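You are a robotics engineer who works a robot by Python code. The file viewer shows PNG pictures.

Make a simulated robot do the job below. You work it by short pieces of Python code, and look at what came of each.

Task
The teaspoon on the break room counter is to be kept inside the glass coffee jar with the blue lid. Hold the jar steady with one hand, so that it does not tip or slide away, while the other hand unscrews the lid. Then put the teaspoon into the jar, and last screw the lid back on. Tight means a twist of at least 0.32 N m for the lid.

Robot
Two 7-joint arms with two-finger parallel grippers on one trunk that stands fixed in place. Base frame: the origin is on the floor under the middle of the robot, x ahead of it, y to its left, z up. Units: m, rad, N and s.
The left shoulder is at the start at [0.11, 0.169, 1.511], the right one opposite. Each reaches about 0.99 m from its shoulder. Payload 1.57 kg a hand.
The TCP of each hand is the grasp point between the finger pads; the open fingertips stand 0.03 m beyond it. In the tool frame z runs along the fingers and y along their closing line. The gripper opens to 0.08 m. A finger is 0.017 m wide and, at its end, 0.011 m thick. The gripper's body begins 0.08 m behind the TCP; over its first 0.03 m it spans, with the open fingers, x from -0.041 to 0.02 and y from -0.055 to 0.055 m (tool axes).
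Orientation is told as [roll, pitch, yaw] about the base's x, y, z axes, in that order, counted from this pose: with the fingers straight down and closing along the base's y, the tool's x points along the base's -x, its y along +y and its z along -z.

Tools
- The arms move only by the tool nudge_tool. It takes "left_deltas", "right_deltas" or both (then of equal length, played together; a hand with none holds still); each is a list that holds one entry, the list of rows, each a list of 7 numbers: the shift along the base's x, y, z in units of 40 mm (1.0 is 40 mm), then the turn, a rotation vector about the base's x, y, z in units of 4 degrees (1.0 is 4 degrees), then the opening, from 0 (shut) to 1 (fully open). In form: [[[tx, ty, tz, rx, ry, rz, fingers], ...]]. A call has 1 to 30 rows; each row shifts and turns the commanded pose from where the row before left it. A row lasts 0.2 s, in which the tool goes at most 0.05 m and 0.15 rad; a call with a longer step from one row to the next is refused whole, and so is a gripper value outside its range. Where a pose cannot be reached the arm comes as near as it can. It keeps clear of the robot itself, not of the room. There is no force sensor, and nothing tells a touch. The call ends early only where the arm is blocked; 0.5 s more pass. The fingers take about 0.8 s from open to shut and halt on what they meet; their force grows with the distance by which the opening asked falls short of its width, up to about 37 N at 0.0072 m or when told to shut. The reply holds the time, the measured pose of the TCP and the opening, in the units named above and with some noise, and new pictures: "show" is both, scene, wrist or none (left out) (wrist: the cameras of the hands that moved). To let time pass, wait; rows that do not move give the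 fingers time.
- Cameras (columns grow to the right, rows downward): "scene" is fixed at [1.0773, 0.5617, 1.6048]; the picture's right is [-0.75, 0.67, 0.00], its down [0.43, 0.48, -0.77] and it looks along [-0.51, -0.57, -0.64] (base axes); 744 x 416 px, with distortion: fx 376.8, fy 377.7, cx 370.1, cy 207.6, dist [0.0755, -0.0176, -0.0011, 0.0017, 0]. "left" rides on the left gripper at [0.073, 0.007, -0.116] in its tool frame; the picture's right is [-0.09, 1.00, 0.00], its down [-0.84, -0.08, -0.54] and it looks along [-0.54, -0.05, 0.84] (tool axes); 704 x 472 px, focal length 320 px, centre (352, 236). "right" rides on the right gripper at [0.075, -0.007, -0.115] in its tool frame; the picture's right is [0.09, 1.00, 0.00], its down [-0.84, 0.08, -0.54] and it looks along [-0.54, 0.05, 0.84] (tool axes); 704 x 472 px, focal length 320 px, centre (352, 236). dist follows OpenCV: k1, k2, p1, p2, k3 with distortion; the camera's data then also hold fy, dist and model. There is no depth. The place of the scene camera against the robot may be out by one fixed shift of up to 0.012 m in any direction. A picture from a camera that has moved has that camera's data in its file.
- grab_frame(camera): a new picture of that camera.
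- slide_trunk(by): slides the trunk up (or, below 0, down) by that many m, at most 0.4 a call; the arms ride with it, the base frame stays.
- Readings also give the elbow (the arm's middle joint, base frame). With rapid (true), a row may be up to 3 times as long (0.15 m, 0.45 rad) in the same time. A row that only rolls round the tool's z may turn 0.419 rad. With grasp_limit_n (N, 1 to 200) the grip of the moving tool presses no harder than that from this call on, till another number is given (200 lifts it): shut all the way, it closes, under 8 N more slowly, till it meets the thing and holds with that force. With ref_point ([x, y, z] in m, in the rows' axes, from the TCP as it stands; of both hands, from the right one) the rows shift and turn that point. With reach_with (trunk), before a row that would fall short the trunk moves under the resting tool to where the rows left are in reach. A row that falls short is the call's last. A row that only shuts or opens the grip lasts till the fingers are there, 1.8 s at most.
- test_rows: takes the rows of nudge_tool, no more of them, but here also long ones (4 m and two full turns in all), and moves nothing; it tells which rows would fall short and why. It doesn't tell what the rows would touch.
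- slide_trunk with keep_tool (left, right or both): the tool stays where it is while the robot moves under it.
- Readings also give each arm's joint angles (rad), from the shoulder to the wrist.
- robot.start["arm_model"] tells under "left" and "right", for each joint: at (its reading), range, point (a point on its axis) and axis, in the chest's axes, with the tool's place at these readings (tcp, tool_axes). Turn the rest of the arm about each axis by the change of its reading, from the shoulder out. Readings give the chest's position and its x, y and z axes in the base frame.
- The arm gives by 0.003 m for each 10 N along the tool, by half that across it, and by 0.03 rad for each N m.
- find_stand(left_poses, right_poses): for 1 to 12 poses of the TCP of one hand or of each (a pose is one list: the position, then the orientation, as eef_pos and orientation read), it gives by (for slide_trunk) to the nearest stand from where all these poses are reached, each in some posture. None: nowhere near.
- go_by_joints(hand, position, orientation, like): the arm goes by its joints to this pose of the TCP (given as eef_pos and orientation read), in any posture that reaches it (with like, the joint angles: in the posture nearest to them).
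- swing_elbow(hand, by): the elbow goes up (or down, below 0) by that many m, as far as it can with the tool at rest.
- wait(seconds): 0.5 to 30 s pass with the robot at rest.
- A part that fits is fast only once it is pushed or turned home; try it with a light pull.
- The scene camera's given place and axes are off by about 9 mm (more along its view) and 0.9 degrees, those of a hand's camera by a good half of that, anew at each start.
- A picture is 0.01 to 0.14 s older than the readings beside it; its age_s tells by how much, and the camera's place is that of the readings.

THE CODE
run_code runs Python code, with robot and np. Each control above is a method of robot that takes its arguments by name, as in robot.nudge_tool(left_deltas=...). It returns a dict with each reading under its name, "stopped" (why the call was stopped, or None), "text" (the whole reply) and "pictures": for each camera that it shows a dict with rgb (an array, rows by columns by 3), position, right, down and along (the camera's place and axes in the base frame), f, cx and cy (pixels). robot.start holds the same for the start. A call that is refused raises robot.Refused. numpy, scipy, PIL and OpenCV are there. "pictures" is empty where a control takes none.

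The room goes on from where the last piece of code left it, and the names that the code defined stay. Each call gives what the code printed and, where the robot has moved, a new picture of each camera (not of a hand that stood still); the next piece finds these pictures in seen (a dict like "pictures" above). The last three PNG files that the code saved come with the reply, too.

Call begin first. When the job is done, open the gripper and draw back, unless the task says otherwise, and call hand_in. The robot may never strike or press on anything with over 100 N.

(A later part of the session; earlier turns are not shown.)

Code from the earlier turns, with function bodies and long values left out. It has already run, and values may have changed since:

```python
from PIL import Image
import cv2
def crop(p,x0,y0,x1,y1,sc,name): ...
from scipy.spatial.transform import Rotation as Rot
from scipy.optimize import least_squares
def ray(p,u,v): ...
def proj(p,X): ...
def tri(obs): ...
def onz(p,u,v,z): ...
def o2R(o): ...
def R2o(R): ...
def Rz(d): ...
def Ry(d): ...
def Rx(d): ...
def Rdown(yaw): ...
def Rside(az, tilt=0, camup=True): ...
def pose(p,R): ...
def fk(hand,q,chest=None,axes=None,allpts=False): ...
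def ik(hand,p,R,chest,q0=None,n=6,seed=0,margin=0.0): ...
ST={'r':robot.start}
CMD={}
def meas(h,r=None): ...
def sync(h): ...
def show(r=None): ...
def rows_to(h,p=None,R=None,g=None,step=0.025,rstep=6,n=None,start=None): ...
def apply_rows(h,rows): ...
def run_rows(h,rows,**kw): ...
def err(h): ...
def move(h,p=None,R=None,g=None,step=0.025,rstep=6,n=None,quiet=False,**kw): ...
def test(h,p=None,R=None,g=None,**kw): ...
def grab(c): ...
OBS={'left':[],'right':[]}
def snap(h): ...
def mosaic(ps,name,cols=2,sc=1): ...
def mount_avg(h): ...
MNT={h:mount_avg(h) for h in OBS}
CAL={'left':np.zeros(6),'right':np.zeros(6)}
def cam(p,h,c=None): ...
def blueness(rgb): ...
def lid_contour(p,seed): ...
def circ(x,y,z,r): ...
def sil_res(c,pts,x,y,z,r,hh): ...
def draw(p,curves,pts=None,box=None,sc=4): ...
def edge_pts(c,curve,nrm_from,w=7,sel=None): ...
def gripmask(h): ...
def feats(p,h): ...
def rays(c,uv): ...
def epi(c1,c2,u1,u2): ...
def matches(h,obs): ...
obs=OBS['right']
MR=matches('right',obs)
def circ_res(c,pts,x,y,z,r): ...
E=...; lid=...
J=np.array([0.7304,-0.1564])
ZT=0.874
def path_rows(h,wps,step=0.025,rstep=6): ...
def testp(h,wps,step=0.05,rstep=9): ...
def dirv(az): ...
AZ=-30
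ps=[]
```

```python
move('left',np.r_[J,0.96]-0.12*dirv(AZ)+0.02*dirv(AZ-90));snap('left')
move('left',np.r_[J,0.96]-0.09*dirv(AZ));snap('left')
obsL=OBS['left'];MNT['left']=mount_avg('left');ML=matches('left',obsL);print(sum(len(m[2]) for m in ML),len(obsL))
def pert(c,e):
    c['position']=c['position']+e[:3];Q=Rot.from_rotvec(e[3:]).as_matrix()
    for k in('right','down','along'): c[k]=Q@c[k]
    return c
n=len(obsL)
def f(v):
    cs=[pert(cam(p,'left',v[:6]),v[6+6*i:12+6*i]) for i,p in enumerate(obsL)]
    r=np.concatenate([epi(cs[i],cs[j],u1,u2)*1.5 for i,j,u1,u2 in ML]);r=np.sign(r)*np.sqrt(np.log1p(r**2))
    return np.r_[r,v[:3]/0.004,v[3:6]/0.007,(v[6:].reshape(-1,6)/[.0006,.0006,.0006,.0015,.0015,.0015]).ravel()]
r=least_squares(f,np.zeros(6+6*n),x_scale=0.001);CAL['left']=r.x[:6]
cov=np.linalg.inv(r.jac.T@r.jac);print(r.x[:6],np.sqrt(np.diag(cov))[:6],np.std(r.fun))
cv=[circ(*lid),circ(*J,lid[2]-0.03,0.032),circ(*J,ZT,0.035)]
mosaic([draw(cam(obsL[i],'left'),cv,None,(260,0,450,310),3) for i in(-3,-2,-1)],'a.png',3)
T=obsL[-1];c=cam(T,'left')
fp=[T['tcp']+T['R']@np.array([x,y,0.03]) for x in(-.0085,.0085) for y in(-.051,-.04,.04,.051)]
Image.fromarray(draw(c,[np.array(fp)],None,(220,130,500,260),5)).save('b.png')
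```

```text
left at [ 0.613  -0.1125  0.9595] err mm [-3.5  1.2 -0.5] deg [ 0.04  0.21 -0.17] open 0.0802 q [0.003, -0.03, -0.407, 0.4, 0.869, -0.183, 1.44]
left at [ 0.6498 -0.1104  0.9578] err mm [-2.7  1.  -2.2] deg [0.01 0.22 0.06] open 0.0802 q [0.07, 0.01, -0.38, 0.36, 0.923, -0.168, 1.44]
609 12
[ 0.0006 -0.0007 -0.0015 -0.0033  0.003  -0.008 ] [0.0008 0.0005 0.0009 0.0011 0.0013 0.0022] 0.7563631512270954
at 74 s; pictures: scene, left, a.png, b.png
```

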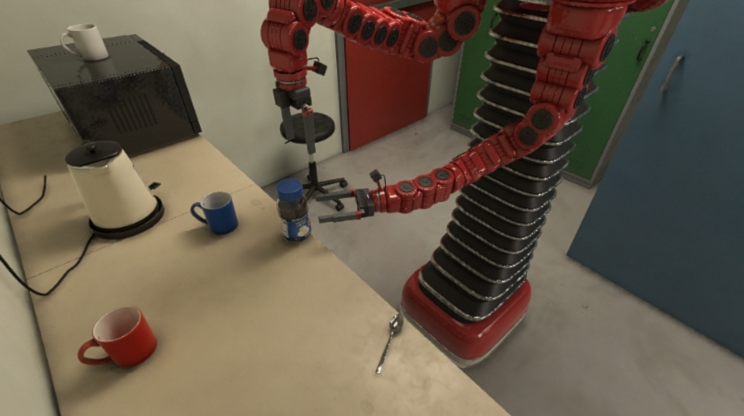

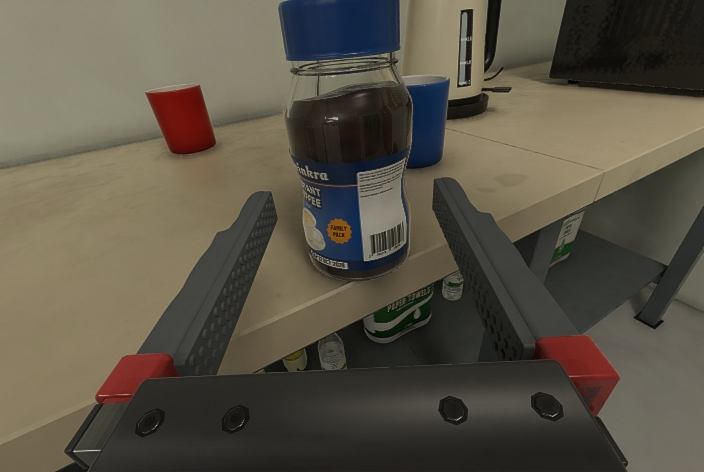

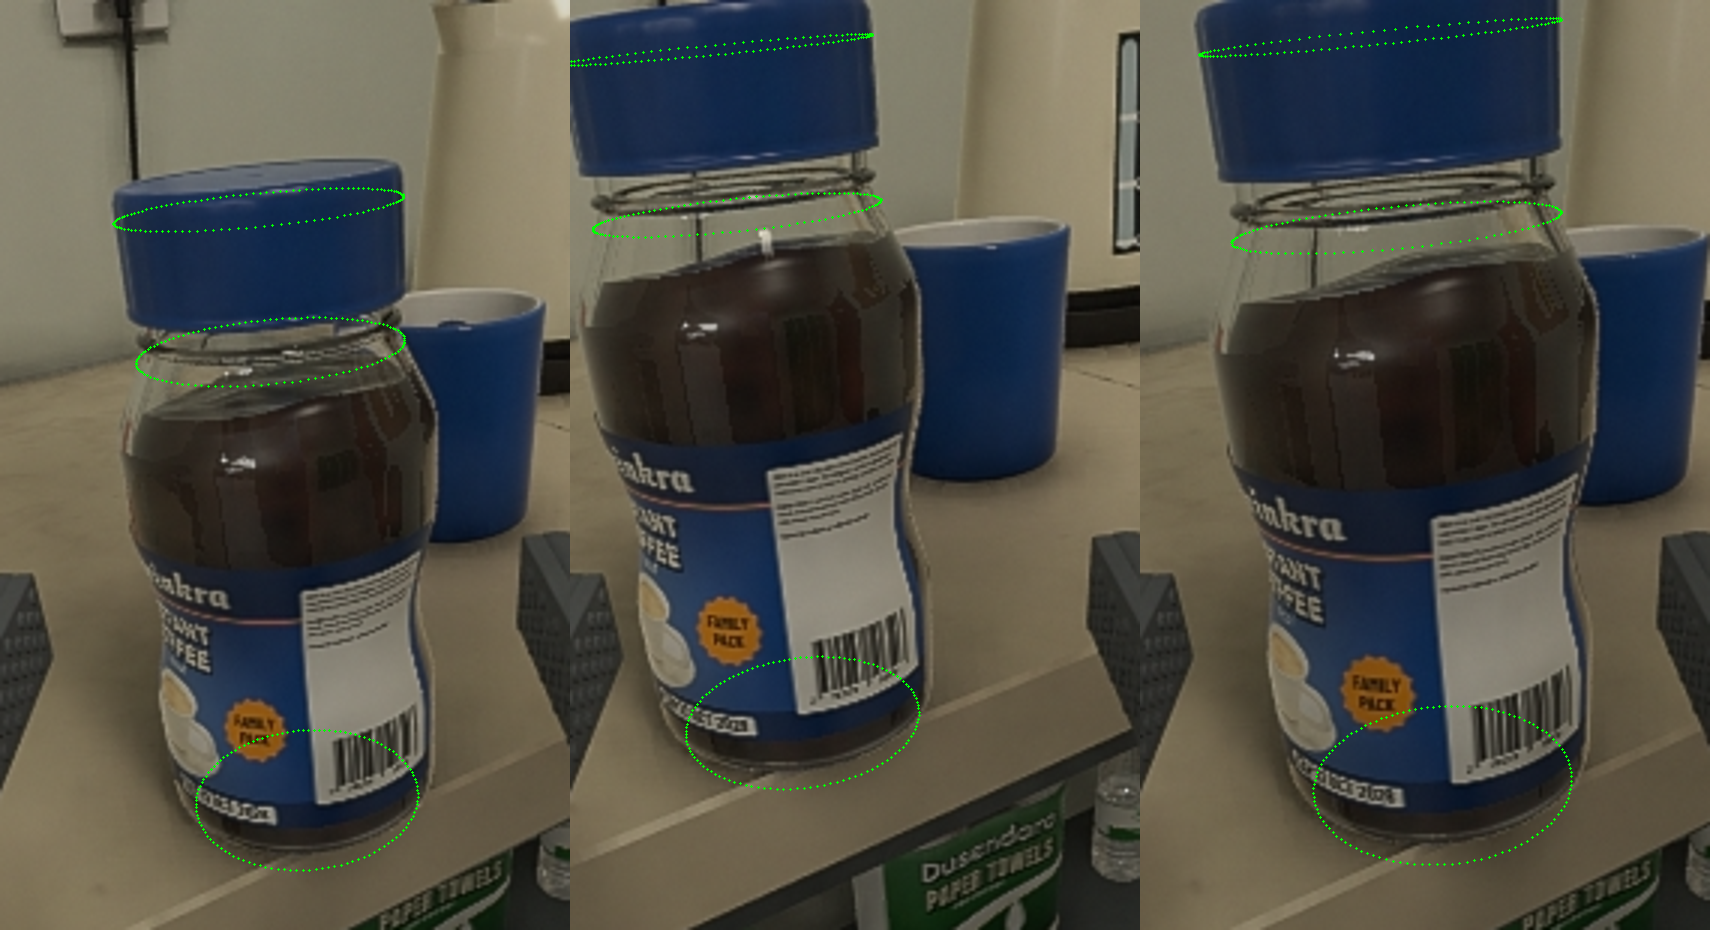

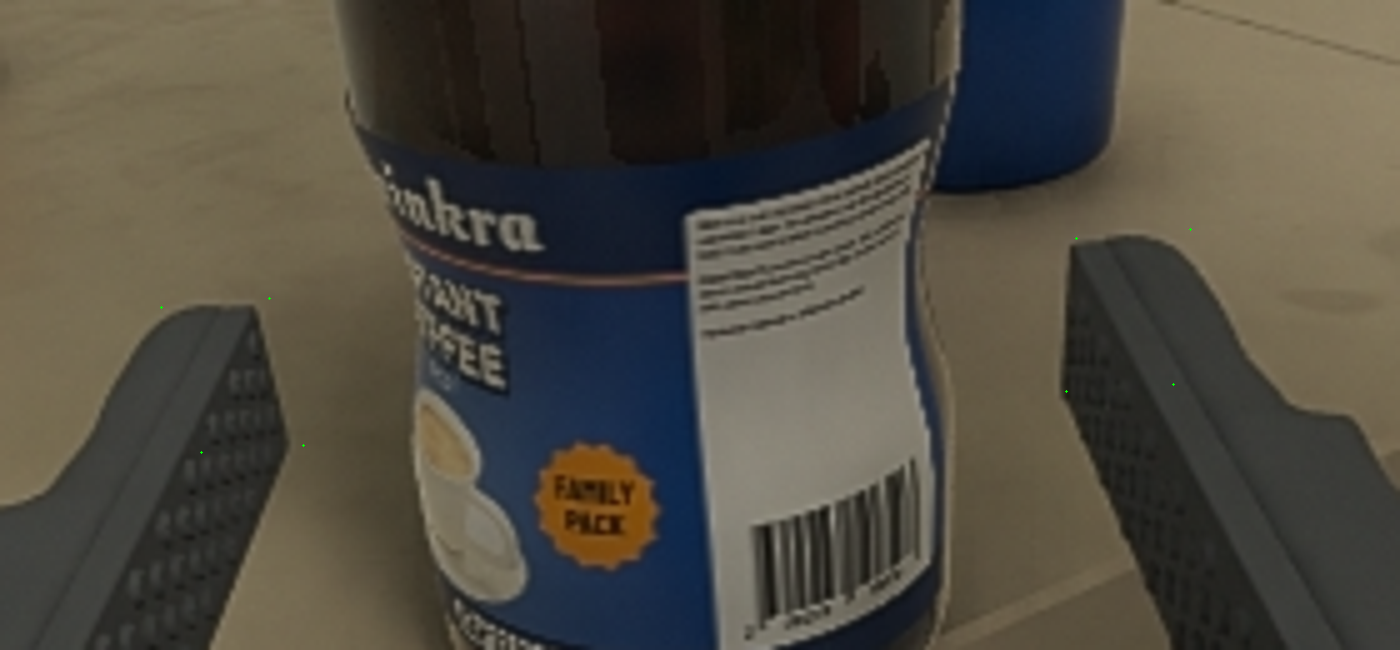

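```python
FT={'right':[((1,-1),(273.8,165.0)),((-1,-1),(274.8,196.4)),((1,1),(441.4,180.2)),((-1,1),(434.2,209.0))],
    'left':[((1,-1),(270.6,191.2)),((-1,-1),(277.6,218.0)),((1,1),(434.4,179.2)),((-1,1),(432.4,209.0))]}
def toolcam(h,c):
    t,M=MNT[h];Rc=M@Rot.from_rotvec(c[3:]).as_matrix()
    return dict(position=t+c[:3],right=Rc[:,0],down=Rc[:,1],along=Rc[:,2],f=320.4,cx=352,cy=236)
# lid side silhouettes and lower rim in the left pictures
LS=[]
for i in(9,10,11):
    sd=proj(cam(obsL[i],'left'),[*J,1.03])[0];c=lid_contour(obsL[i],sd);c=c[c[:,1]>3]
    if i==9: c=c[~((c[:,0]>388)&(c[:,1]>92))]
    LS.append((i,c))
nR,nL=len(obs),len(obsL)
def f(v):
    cR,cL=v[:6],v[6:12];ld=v[12:16];hh,hw,zt,dz=v[16:20];e=v[20:].reshape(-1,6)
    A=[pert(cam(p,'right',cR),e[i]) for i,p in enumerate(obs)];B=[pert(cam(p,'left',cL),e[nR+i]) for i,p in enumerate(obsL)]
    res=[circ_res(A[i],x,*ld)*0.7 for i,x in E]+[1.5*epi(A[i],A[j],a,b) for i,j,a,b in MR]+[1.5*epi(B[i],B[j],a,b) for i,j,a,b in ML]
    res+=[0.7*sil_res(B[i],c,ld[0],ld[1],ld[2]+dz,ld[3],hh) for i,c in LS]
    r=np.concatenate(res);r=np.sign(r)*np.sqrt(np.log1p(r**2))
    fr=[(proj(toolcam(h,c),[sx*hw,sy*0.0401,zt])[0]-uv)/0.7 for h,c in(('right',cR),('left',cL)) for (sx,sy),uv in FT[h]]
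    return np.r_[r,np.ravel(fr),cR[:3]/.004,cR[3:]/.007,cL[:3]/.004,cL[3:]/.007,(zt-0.03)/0.0007,(dz-0.0005)/0.0005,(e/[.0006,.0006,.0006,.0015,.0015,.0015]).ravel()]
r=least_squares(f,np.r_[CAL['right'],CAL['left'],lid+[0,0,.004,0],0.027,0.008,0.03,0,np.zeros(6*(nR+nL))],x_scale=0.001,max_nfev=25)
sd=np.sqrt(np.diag(np.linalg.inv(r.jac.T@r.jac)));print(r.x[:20],sd[:20],np.std(r.fun),sep='\n')
CAL['right']=r.x[:6];CAL['left']=r.x[6:12];lid=r.x[12:16];LH=r.x[16];J=lid[:2].copy()
for h in FT: print(h,[(proj(toolcam(h,CAL[h]),[sx*r.x[17],sy*0.0401,r.x[18]])[0]-uv).round(1) for (sx,sy),uv in FT[h]])
def prof(c,u,v):
    o,d=ray(c,u,v);t=((J-o[:2])@d[:2])/(d[:2]@d[:2]);X=o+t*d;return round(X[2],4),round(float(np.cross(d[:2]/np.linalg.norm(d[:2]),X[:2]-J)),4)
c=cam(obsL[11],'left')
for u,v in [(335,10),(347,100),(375,180),(405,260),(418,330),(412,420),(412,470),(430,570),(960,20),(955,90),(935,180),(918,260),(930,320),(950,380),(955,450),(950,560)]: print(u,v,prof(c,220+u/5,130+v/5))
cv=[circ(*lid),circ(*J,lid[2]-LH,lid[3]),circ(*J,0.879,0.035)]
mosaic([draw(cam(obsL[i],'left'),cv,c,(260,0,450,310),3) for i,c in LS],'a.png',3)
```

```text
[-0.0095 -0.0016 -0.0005 -0.0048  0.001   0.0011 -0.0002 -0.0006 -0.0005 -0.0023  0.0036 -0.0105  0.7301 -0.1564  1.0448  0.0312  0.0246  0.008
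  0.03    0.0002]
[0.0003 0.0003 0.0007 0.0011 0.0018 0.0027 0.0003 0.0002 0.0005 0.0011 0.0011 0.0016 0.0002 0.0002 0.0005 0.0001 0.0002 0.0001 0.0005 0.0004]
0.6619457704155934
right [array([0. , 0.7]), array([0.3, 0. ]), array([-0.,  0.]), array([-0.5,  0.4])]
left [array([ 0.9, -0.1]), array([0.5, 1. ]), array([-0.4, -0. ]), array([-0.2, -0.7])]
335 10 (np.float64(0.9817), 0.0391)
347 100 (np.float64(0.9706), 0.0397)
375 180 (np.float64(0.9596), 0.0381)
405 260 (np.float64(0.9479), 0.0361)
418 330 (np.float64(0.9374), 0.036)
412 420 (np.float64(0.9241), 0.0391)
412 470 (np.float64(0.9162), 0.0404)
430 570 (np.float64(0.8986), 0.0405)
960 20 (np.float64(0.9739), -0.039)
955 90 (np.float64(0.965), -0.0386)
935 180 (np.float64(0.9529), -0.0363)
918 260 (np.float64(0.9414), -0.0342)
930 320 (np.float64(0.9325), -0.0359)
950 380 (np.float64(0.9233), -0.0388)
955 450 (np.float64(0.912), -0.0398)
950 560 (np.float64(0.8925), -0.0395)
at 74 s; pictures: a.png
```

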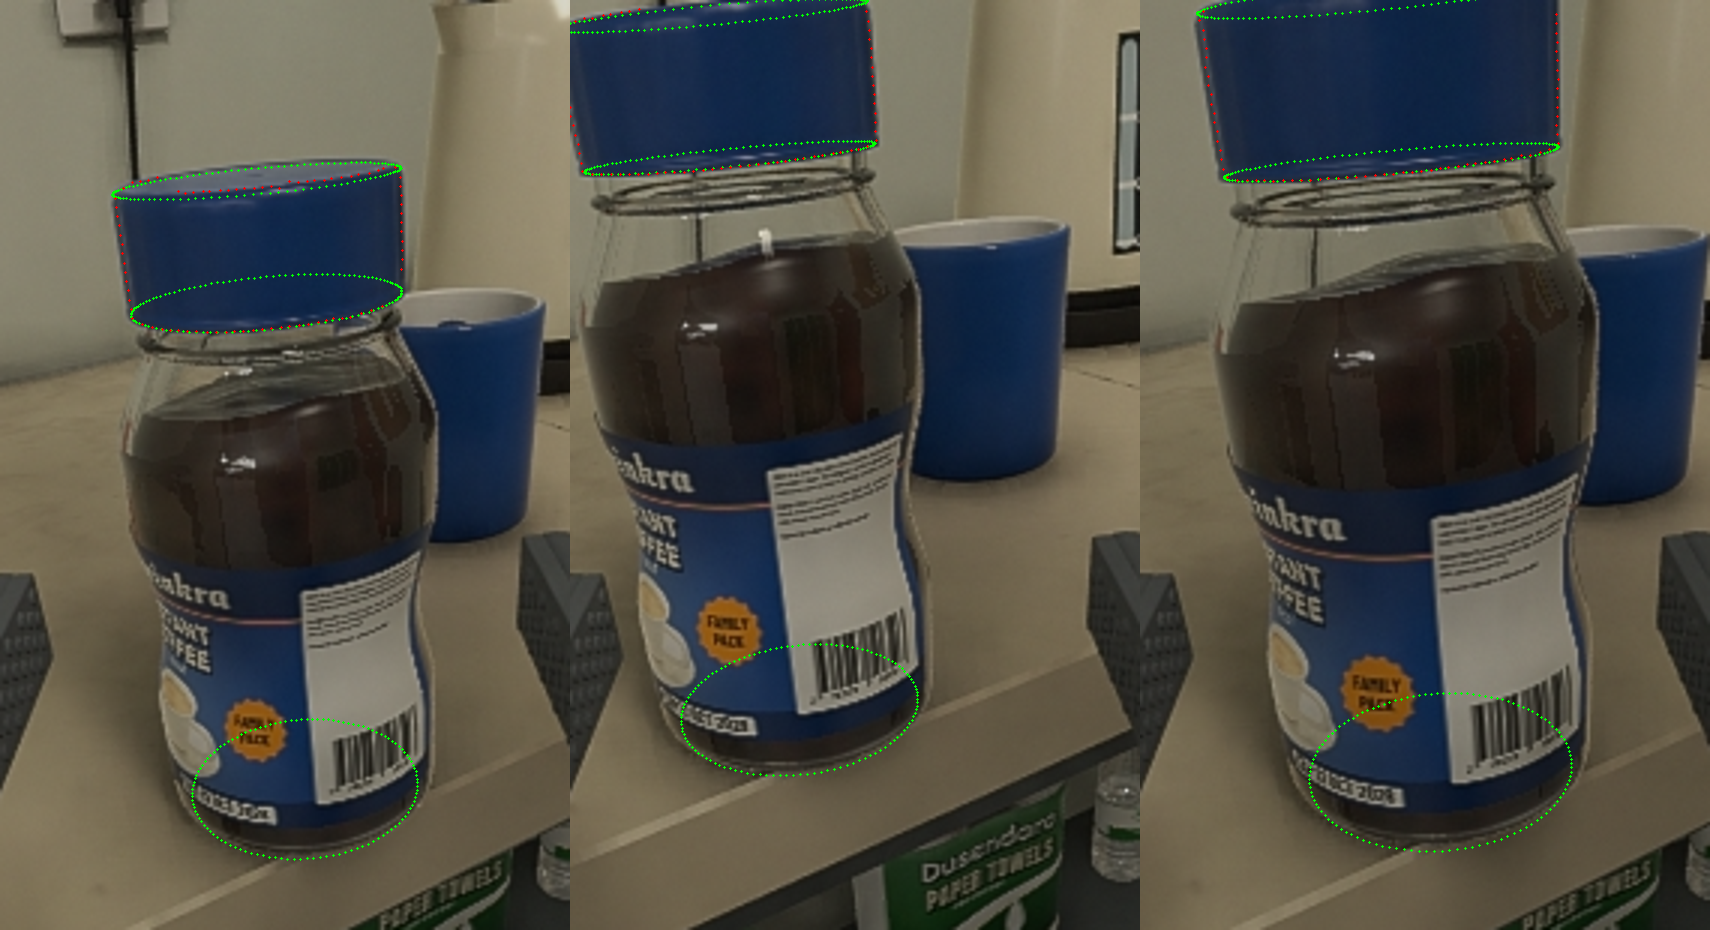

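```python
ZT=0.880;ZW=0.943
def est(h,p=None):
    p=p or snap(h);t,M=MNT[h]
    Rc=np.stack([p['right'],p['down'],p['along']],1)@M.T
    R=Rot.from_matrix([Rc,p['R']]).mean().as_matrix()
    return (p['tcp']+p['position']-R@t)/2,R
OFF={'left':np.zeros(3),'right':np.zeros(3)}
def goto(h,p,R=None,g=None,tol=0.0008,it=2,**kw):
    p=np.array(p,float);move(h,p+OFF[h],R,g,quiet=True,**kw)
    for i in range(it+1):
        if ST['r']['stopped']: break
        P,Q=est(h);e=p-P
        if np.linalg.norm(e)<tol or i==it or np.linalg.norm(e)>0.008: break
        OFF[h]=OFF[h]+e;move(h,p+OFF[h],quiet=True,n=2)
    P,Q=est(h,OBS[h][-1])
    print(h,'est',P,'err',((P-p)*1000).round(1),'rot',Rot.from_matrix(Q@CMD[h][1].T).as_rotvec(degrees=True).round(2),'off',(OFF[h]*1000).round(1),'open',ST['r'][h+'_opening'],'q',ST['r'][h+'_joint angles'])
goto('left',np.r_[J,ZW]-0.075*dirv(AZ),step=0.01)
goto('left',np.r_[J,ZW]-0.05*dirv(AZ),step=0.008)
p=OBS['left'][-1];c=cam(p,'left')
Image.fromarray(draw(c,[circ(*J,ZW,0.035),circ(*J,0.975,0.0395),circ(*J,0.91,0.0395)],None,(200,0,500,330),3)).save('a.png')
```

```text
left est [ 0.6648 -0.1194  0.9431] err [-0.3 -0.5  0.1] rot [-0.    0.25  0.07] off [ 2.5 -0.9  1.1] open 0.0802 q [0.031, 0.045, -0.321, 0.321, 1.161, -0.131, 1.323]
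left est [ 0.6864 -0.132   0.943 ] err [-0.4 -0.6 -0. ] rot [0.02 0.1  0.1 ] off [ 2.5 -0.9  1.1] open 0.0802 q [0.037, 0.08, -0.311, 0.283, 1.337, -0.11, 1.182]
at 79 s; pictures: scene, left, a.png
```

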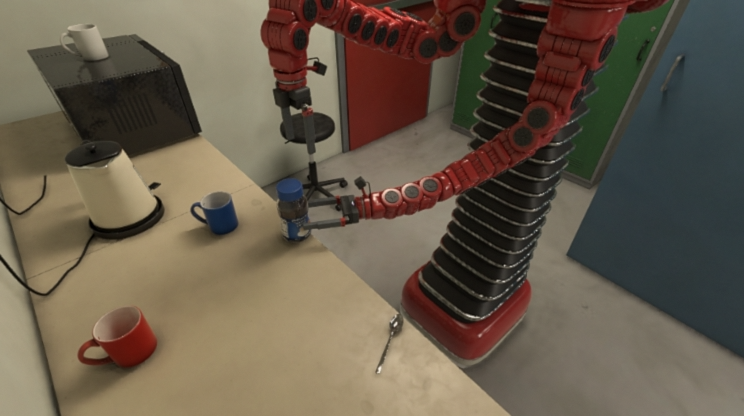

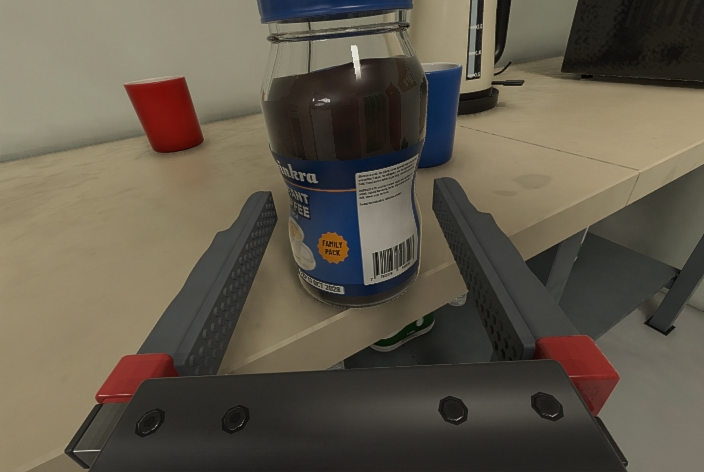

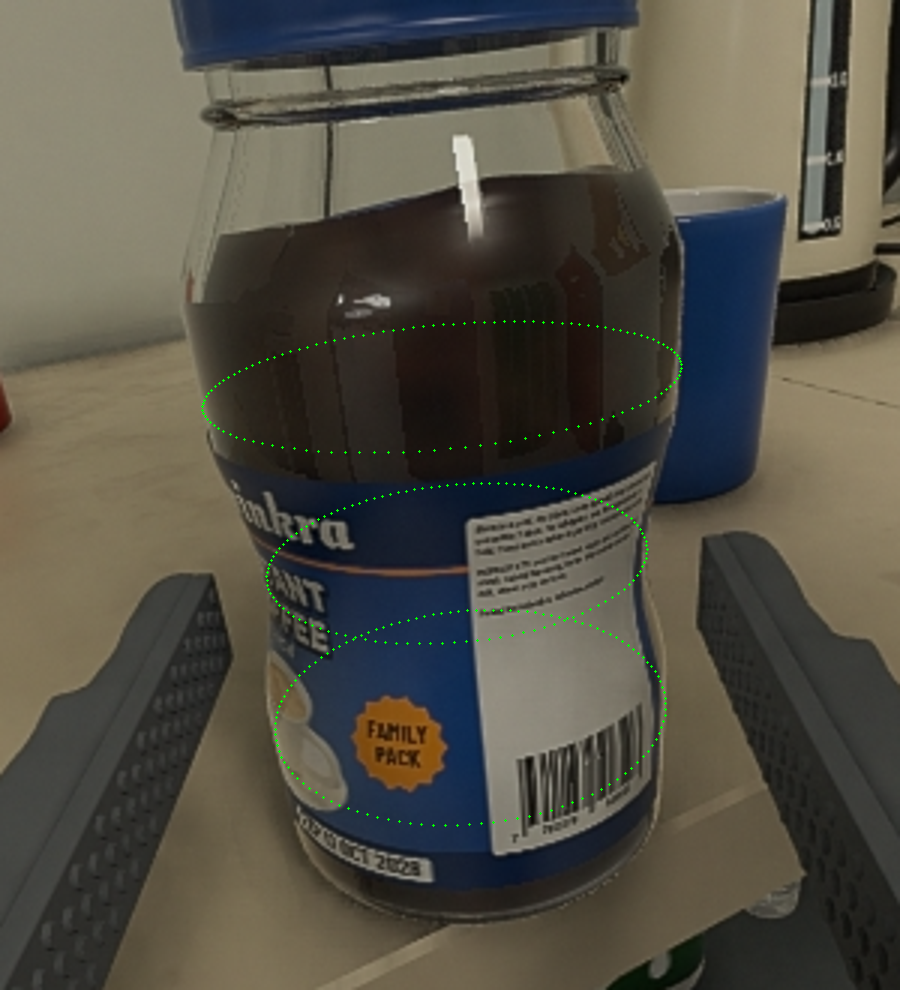

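```python
JL=np.r_[J,ZW]+0.0005*dirv(AZ+90)
goto('left',JL-0.025*dirv(AZ),step=0.005)
goto('left',JL,step=0.005)
p=OBS['left'][-1];c=cam(p,'left')
Image.fromarray(draw(c,[circ(*J,ZW,0.035),circ(*J,0.975,0.0395),circ(*J,0.91,0.0395)],None,(190,0,510,380),3)).save('a.png')
```

```text
left est [ 0.7088 -0.1441  0.9431] err [ 0.1 -0.7  0.1] rot [-0.03  0.2  -0.01] off [ 2.5 -0.9  1.1] open 0.0802 q [0.047, 0.12, -0.304, 0.236, 1.632, -0.093, 0.918]
left est [ 0.7302 -0.1555  0.9433] err [-0.2  0.5  0.3] rot [0.02 0.19 0.15] off [3.4 0.2 0.8] open 0.0802 q [0.037, 0.166, -0.286, 0.185, 2.087, -0.089, 0.531]
at 87 s; pictures: scene, left, a.png
```

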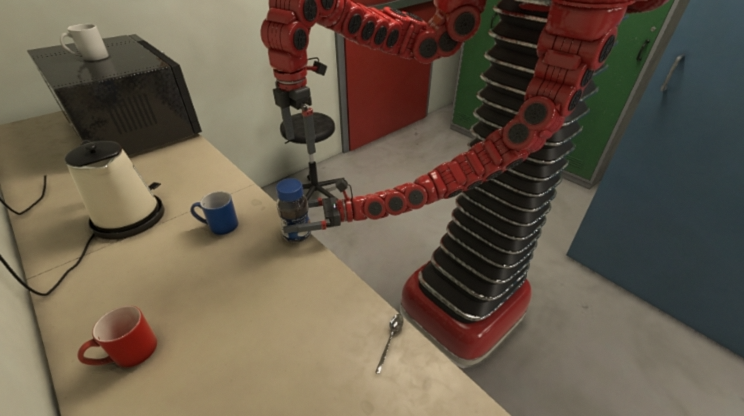

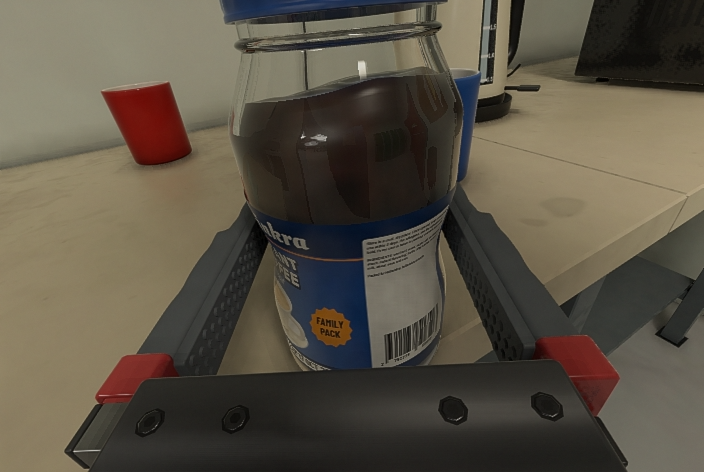

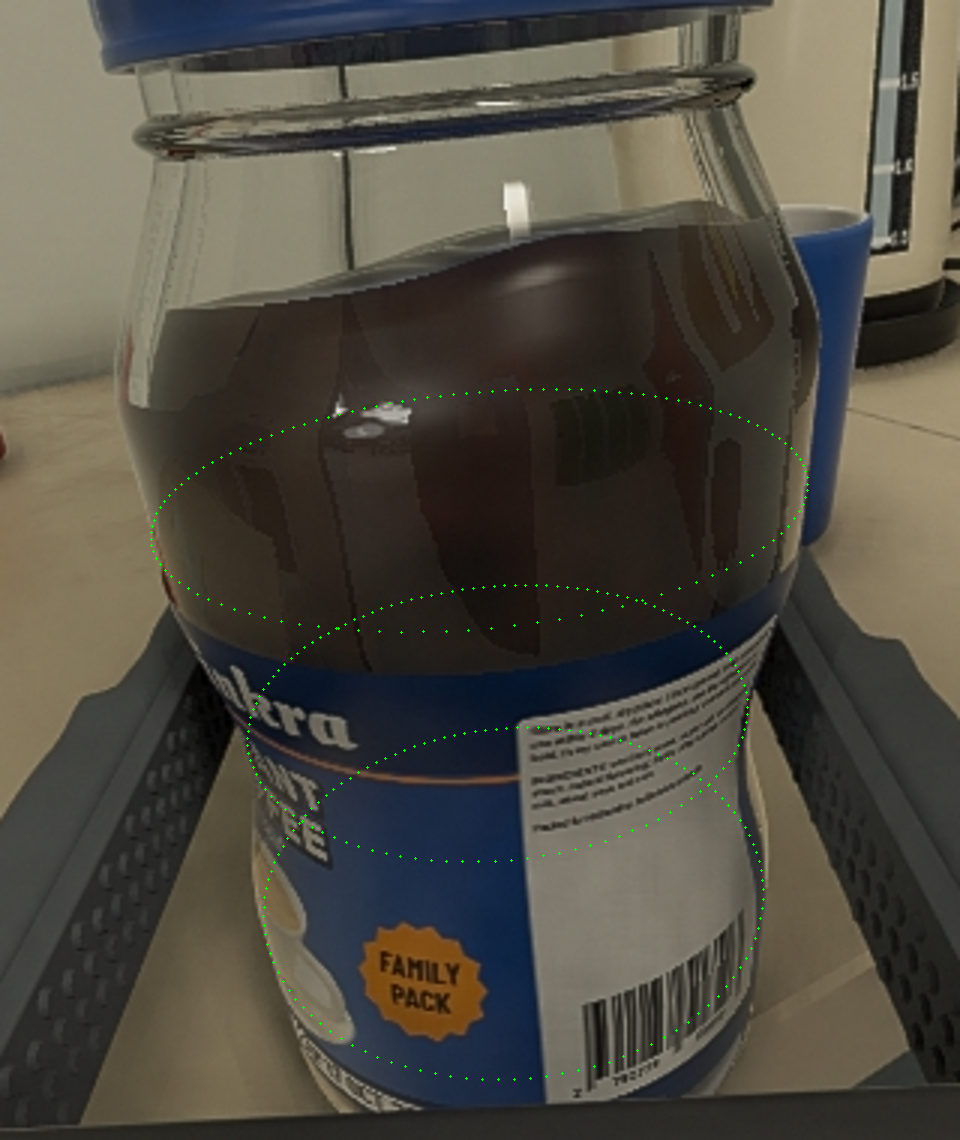

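```python
def grip(h,g,limit=None,n=3):
    kw={} if limit is None else {'grasp_limit_n':limit}
    r=run_rows(h,[[0,0,0,0,0,0,float(g)]]*n,**kw);print(h,'opening',r[h+'_opening'],meas(h)[0],np.degrees(r[h+'_orientation']).round(2));return r
Lpre=OBS['left'][-1]
grip('left',0,7,n=6)
grip('left',0,200,n=4)
Lheld=snap('left')
goto('right',[*J,1.10],Rdown(0),step=0.015)
Lheld2=snap('left')
mosaic([Lpre,Lheld2],'a.png')
print(ST['r']['text'])
```

```text
left opening 0.074 [ 0.7306 -0.1557  0.9432] [ 15.41  89.67 165.53]
left opening 0.0739 [ 0.7305 -0.1556  0.9432] [  57.41   89.84 -152.46]
right est [ 0.7289 -0.1556  1.0999] err [-1.2  0.8 -0.1] rot [0.11 0.04 0.22] off [ 1.6  1.8 -0.4] open 0.0801 q [-0.037, 0.625, 0.009, -0.017, -0.005, -0.6, 0.014]
time: 96.0
left_eef_pos: [0.7306, -0.1554, 0.9433]
left_orientation: [1.106, 1.569, -2.558]
left_opening: 0.0738
left_joint angles: [0.03, 0.166, -0.281, 0.183, 2.122, -0.091, 0.503]
left_elbow: [0.3387, 0.0436, 0.9872]
right_eef_pos: [0.7291, -0.1562, 1.1003]
right_orientation: [0.003, 0.001, 0.004]
right_opening: 0.0801
right_joint angles: [-0.037, 0.625, 0.009, -0.017, -0.005, -0.6, 0.014]
right_elbow: [0.5327, -0.1602, 1.3607]
trunk travel left (down, up): [-0.726, 0.164]
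chest position: [0.0035, -0.0005, 1.327]
chest axes: [[1.0, 0.0, -0.0032], [0.0, 1.0, 0.0004], [0.0032, -0.0004, 1.0]]
at 96 s; pictures: scene, right, left, a.png
```

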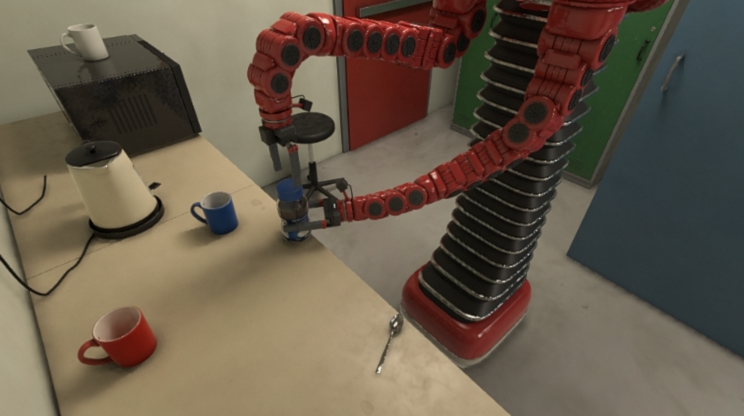

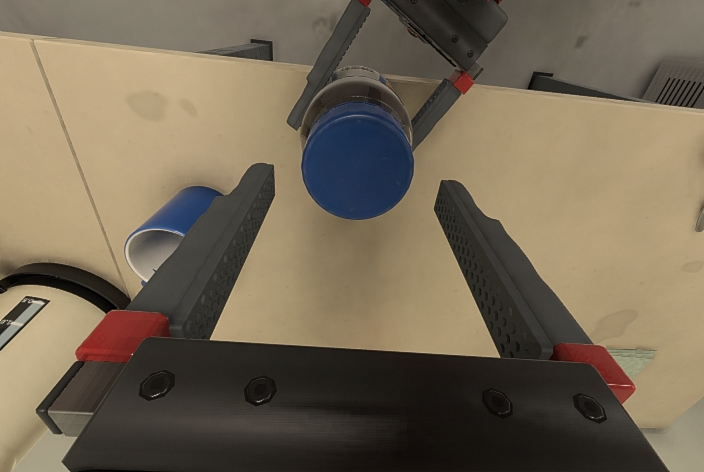

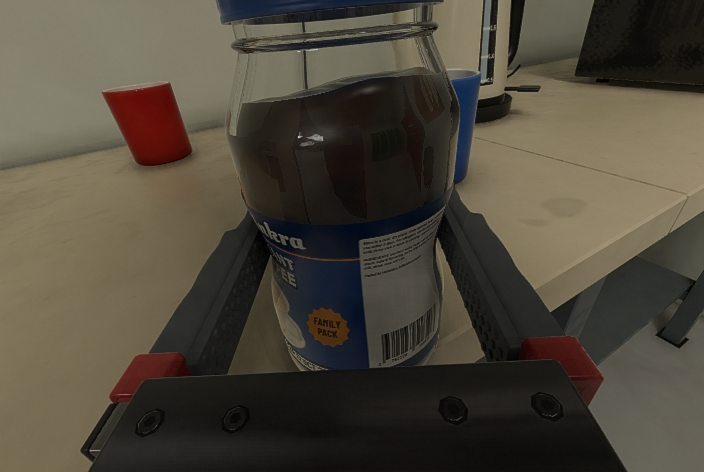

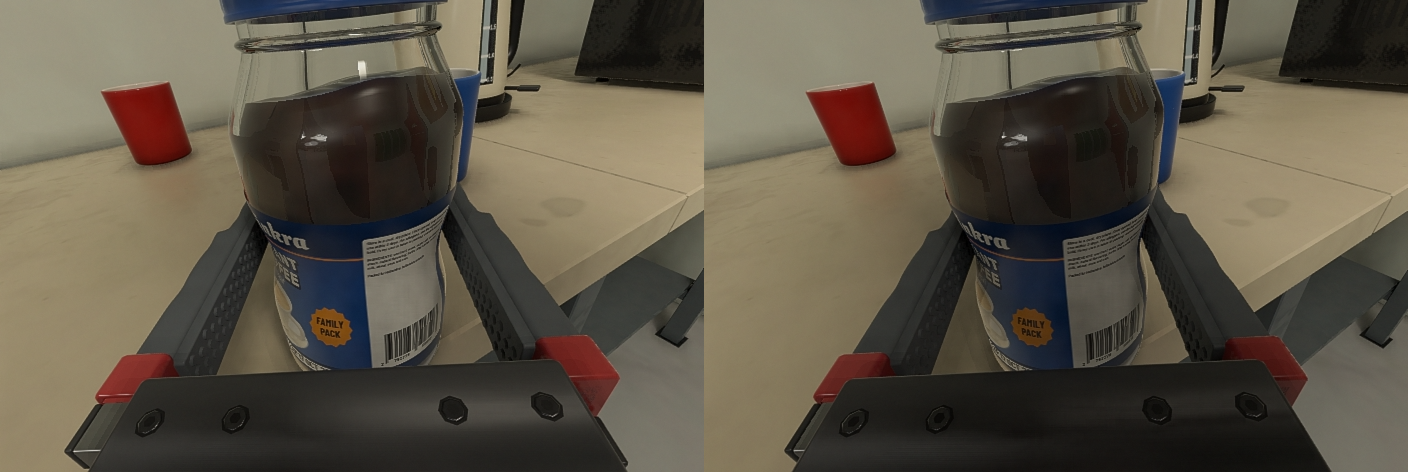

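```python
def fit_lid(p,z=None,r=None,xy=None):
    c=cam(p,'right');z=z or lid[2];xy=J if xy is None else xy;v=np.r_[xy,lid[3]]
    for w in(7,4):
        e=edge_pts(c,circ(v[0],v[1],z,v[2]),np.r_[v[:2],z],w=w,sel=lambda q,cen:q[1]>cen[1]-12)
        v=least_squares(lambda v:circ_res(c,e,v[0],v[1],z,v[2]),v,loss='cauchy',x_scale=.001).x
    return v
vs=[fit_lid(OBS['right'][-1])]
for yaw in(-80,-160):
    goto('right',[*J,1.085],Rdown(yaw),rstep=10,it=0);vs.append(fit_lid(OBS['right'][-1]))
print(np.array(vs));J1=np.mean(vs,0)[:2];print(J1)
goto('right',[*J1,1.050],step=0.006)
```

```text
right est [ 0.7315 -0.1558  1.0854] err [1.4 0.6 0.4] rot [0.07 0.15 0.02] off [ 1.6  1.8 -0.4] open 0.0801 q [-0.068, 0.597, 0.03, 0.012, -0.012, -0.614, 1.4]
right est [ 0.7304 -0.1562  1.0851] err [0.3 0.2 0.1] rot [0.09 0.07 0.05] off [ 1.6  1.8 -0.4] open 0.0801 q [-0.087, 0.599, 0.044, 0.012, -0.019, -0.614, 2.789]
[[ 0.7301 -0.1548  0.0312]
 [ 0.731  -0.1552  0.0311]
 [ 0.7295 -0.1566  0.0297]]
[ 0.7302 -0.1555]
right est [ 0.7298 -0.1558  1.0496] err [-0.4 -0.2 -0.4] rot [0.09 0.15 0.04] off [ 1.6  1.8 -0.4] open 0.0801 q [-0.162, 0.539, 0.094, 0.061, -0.009, -0.621, 2.763]
at 104 s; pictures: scene, right, left
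```

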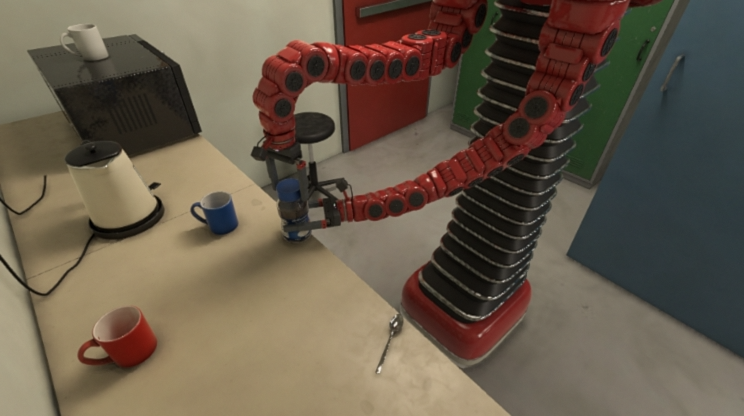

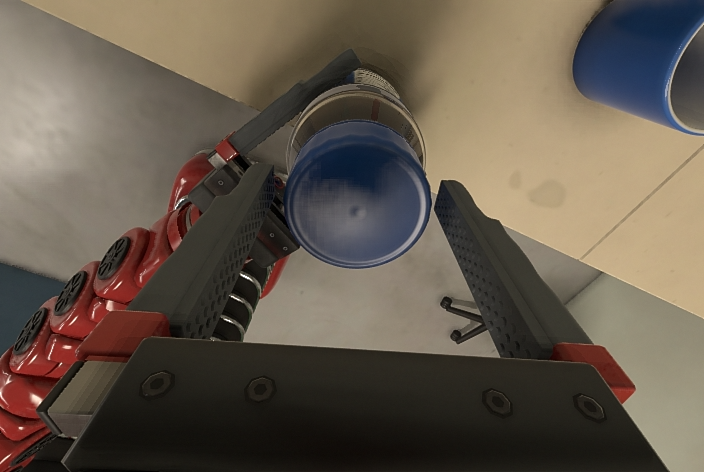

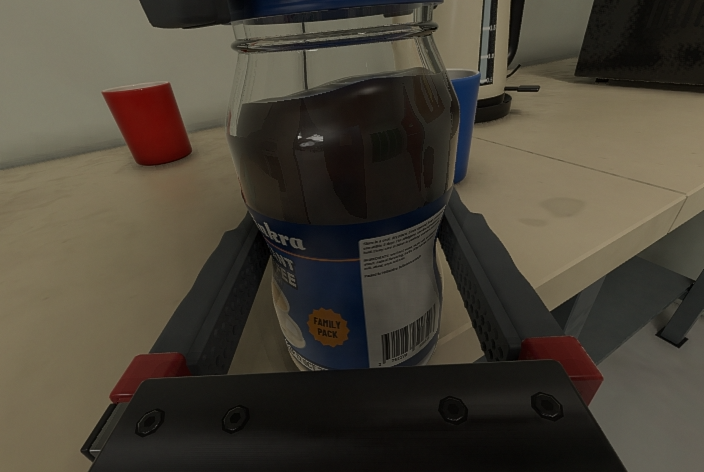

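```python
grip('right',0,7,n=7);grip('right',0,200,n=3)
Rg0=snap('right');Lg0=snap('left')
def yawof(R): return np.degrees(np.arctan2(-R[1,0],-R[0,0]))
def azof(R): return np.degrees(np.arctan2(R[1,2],R[0,2]))
def label_shift(a,b,box=(300,230,400,350)):
    x0,y0,x1,y1=box;g=lambda p:cv2.cvtColor(p['rgb'],cv2.COLOR_RGB2GRAY).astype(np.float32)
    m=cv2.matchTemplate(g(b)[y0-15:y1+15,x0-50:x1+50],g(a)[y0:y1,x0:x1],cv2.TM_CCOEFF_NORMED);_,mx,_,(x,y)=cv2.minMaxLoc(m)
    sub=lambda l,c,r:0.5*(l-r)/(l-2*c+r)
    try: return round(float(x-50+sub(*m[y,x-1:x+2])),2),round(float(y-15+sub(*m[y-1:y+2,x])),2),round(mx,2)
    except Exception: return x-50,y-15,round(mx,2)
def status(tag=''):
    a=snap('right');b=snap('left');P,Q=est('right',a);PL,QL=est('left',b)
    print(tag,'R',P,'dz',round((P[2]-(CMD['right'][0]-OFF['right'])[2])*1000,1),'yaw cmd %.1f lag %.2f'%(yawof(CMD['right'][1]),(yawof(Q)-yawof(CMD['right'][1])+180)%360-180),'op',ST['r']['right_opening'],'| L',PL,'az %.2f'%azof(QL),'op',ST['r']['left_opening'],'label',label_shift(Lg0,b),'bg',label_shift(Lg0,b,(95,70,195,170)))
    return a,b
status('gripped')
for k in range(4):
    run_rows('right',[[0,0,0,0,0,2.5/4,0]]*2);a,b=status()
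mosaic([Lg0,b,Rg0,a],'a.png')
```

```text
right opening 0.0649 [ 0.7316 -0.1557  1.0477] [  -0.34   -0.52 -159.86]
right opening 0.0642 [ 0.7297 -0.1547  1.0492] [  -0.11   -0.46 -159.97]
gripped R [ 0.7292 -0.1545  1.049 ] dz -1.0 yaw cmd -160.0 lag 0.03 op 0.0642 | L [ 0.7306 -0.1551  0.9433] az -29.93 op 0.0738 label (0.01, 0.01, 1.0) bg (0.33, 0.16, 1.0)
 R [ 0.731  -0.1532  1.0499] dz -0.1 yaw cmd -155.0 lag -0.76 op 0.0642 | L [ 0.7304 -0.1541  0.9438] az -28.82 op 0.0738 label (0.11, -0.61, 0.97) bg (8.94, 0.29, 0.99)
 R [ 0.7301 -0.1545  1.0489] dz -1.1 yaw cmd -150.0 lag -1.02 op 0.0642 | L [ 0.7304 -0.1541  0.9438] az -28.94 op 0.0738 label (-0.05, -0.39, 0.97) bg (8.77, 0.76, 0.99)
 R [ 0.7312 -0.1542  1.0492] dz -0.8 yaw cmd -145.0 lag -0.60 op 0.0642 | L [ 0.7312 -0.1539  0.9443] az -29.04 op 0.0738 label (0.2, -0.65, 0.97) bg (7.41, 0.69, 0.99)
 R [ 0.7304 -0.1558  1.0499] dz -0.1 yaw cmd -140.0 lag -0.52 op 0.0642 | L [ 0.7308 -0.1543  0.9442] az -29.36 op 0.0738 label (0.09, -0.18, 0.98) bg (4.05, -0.1, 1.0)
at 118 s; pictures: scene, right, left, a.png
```

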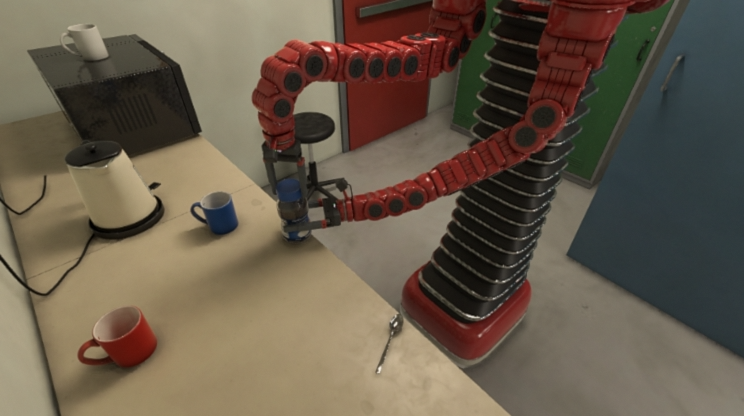

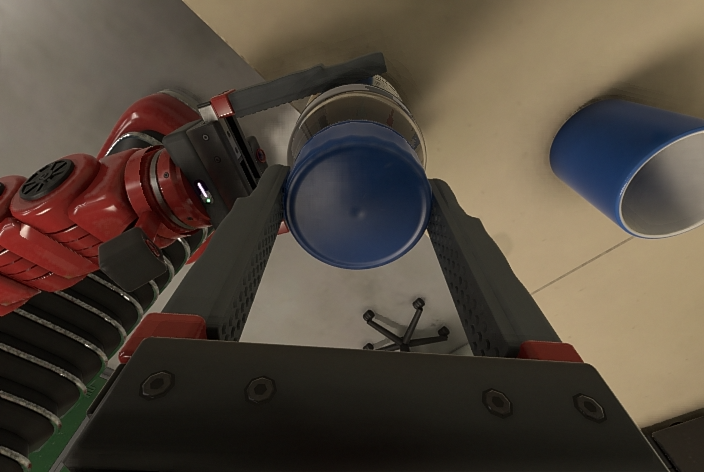

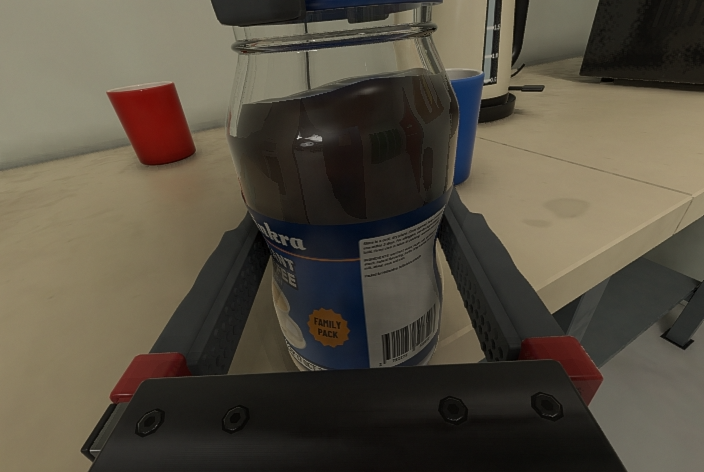

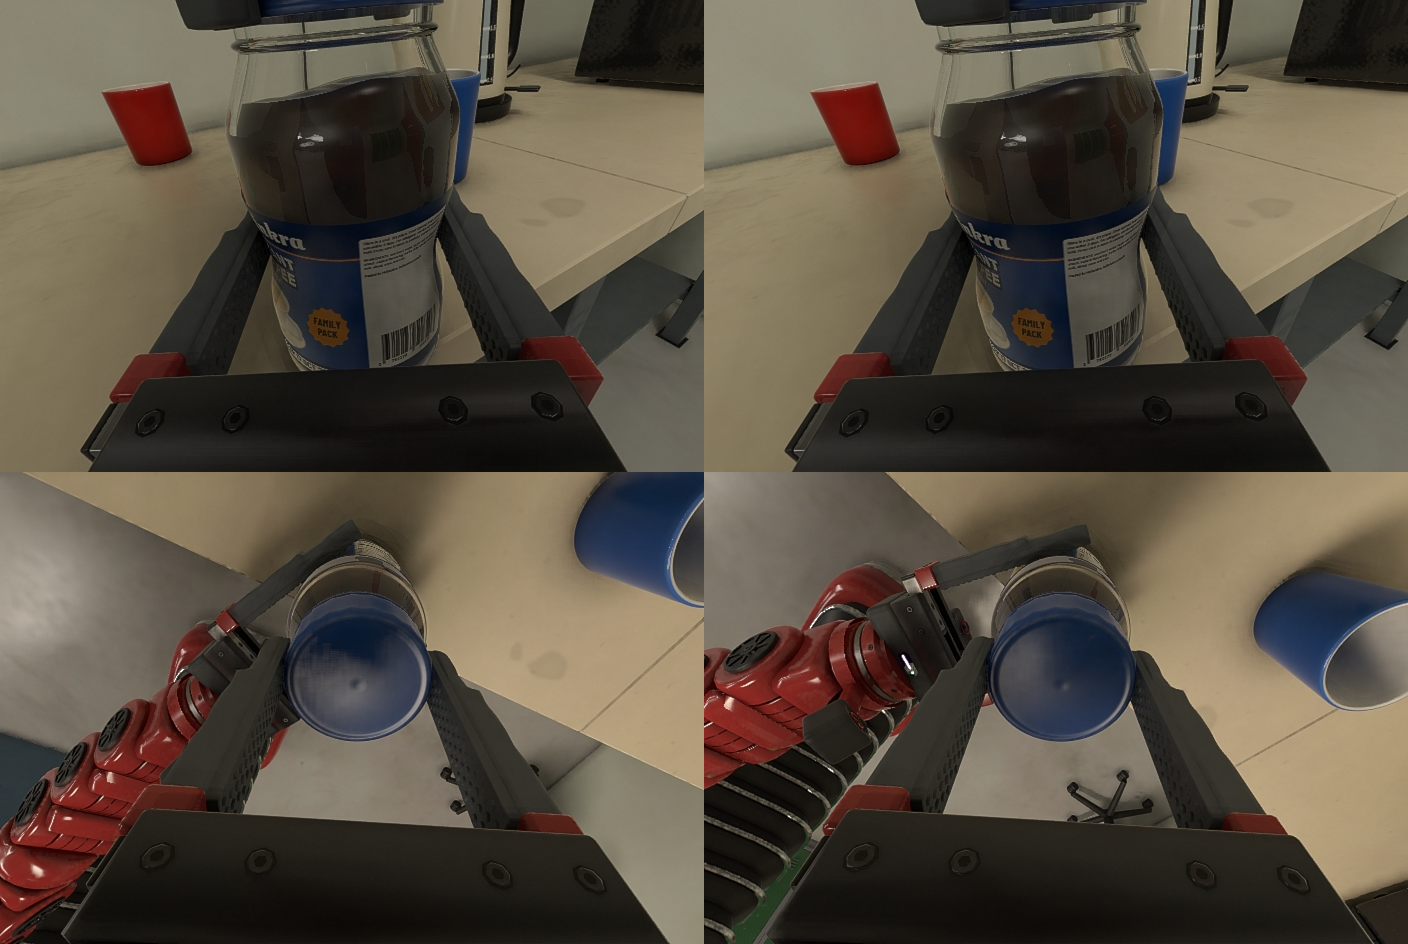

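```python
def twist(deg,pitch=0.003,per=6):
    n=max(1,int(np.ceil(abs(deg)/per)));return run_rows('right',[[0,0,deg/360*pitch/n/0.04,0,0,deg/n/4,0]]*n)
ims=[]
for k in range(5):
    r=twist(30)
    a,b=status();ims.append(b['rgb'][0:70,180:500])
    if r['stopped']: break
mosaic(ims,'a.png',1,3)
```

```text
R [ 0.7289 -0.1552  1.0495] dz -0.8 yaw cmd -110.0 lag -0.08 op 0.0642 | L [ 0.7305 -0.1552  0.9437] az -29.87 op 0.0738 label (0.34, 0.92, 0.98) bg (0.28, 0.08, 1.0)
 R [ 0.7313 -0.1555  1.0507] dz 0.2 yaw cmd -80.0 lag -0.13 op 0.0642 | L [ 0.7308 -0.1544  0.9438] az -29.95 op 0.0738 label (0.51, 0.28, 0.96) bg (0.99, 0.87, 1.0)
 R [ 0.7297 -0.1541  1.0501] dz -0.6 yaw cmd -50.0 lag -0.01 op 0.0642 | L [ 0.7304 -0.1551  0.9443] az -29.89 op 0.0738 label (0.36, 0.85, 0.97) bg (1.61, 1.76, 0.99)
 R [ 0.7301 -0.1541  1.0501] dz -0.9 yaw cmd -20.0 lag 0.07 op 0.0642 | L [ 0.7295 -0.155   0.9435] az -29.73 op 0.0738 label (0.63, 1.11, 0.97) bg (0.77, 1.46, 0.99)
 R [ 0.7306 -0.1547  1.0505] dz -0.8 yaw cmd 10.0 lag -0.28 op 0.0642 | L [ 0.7296 -0.1552  0.9434] az -29.81 op 0.0738 label (0.43, 0.91, 0.97) bg (0.67, 1.17, 1.0)
at 131 s; pictures: scene, right, left, a.png
```

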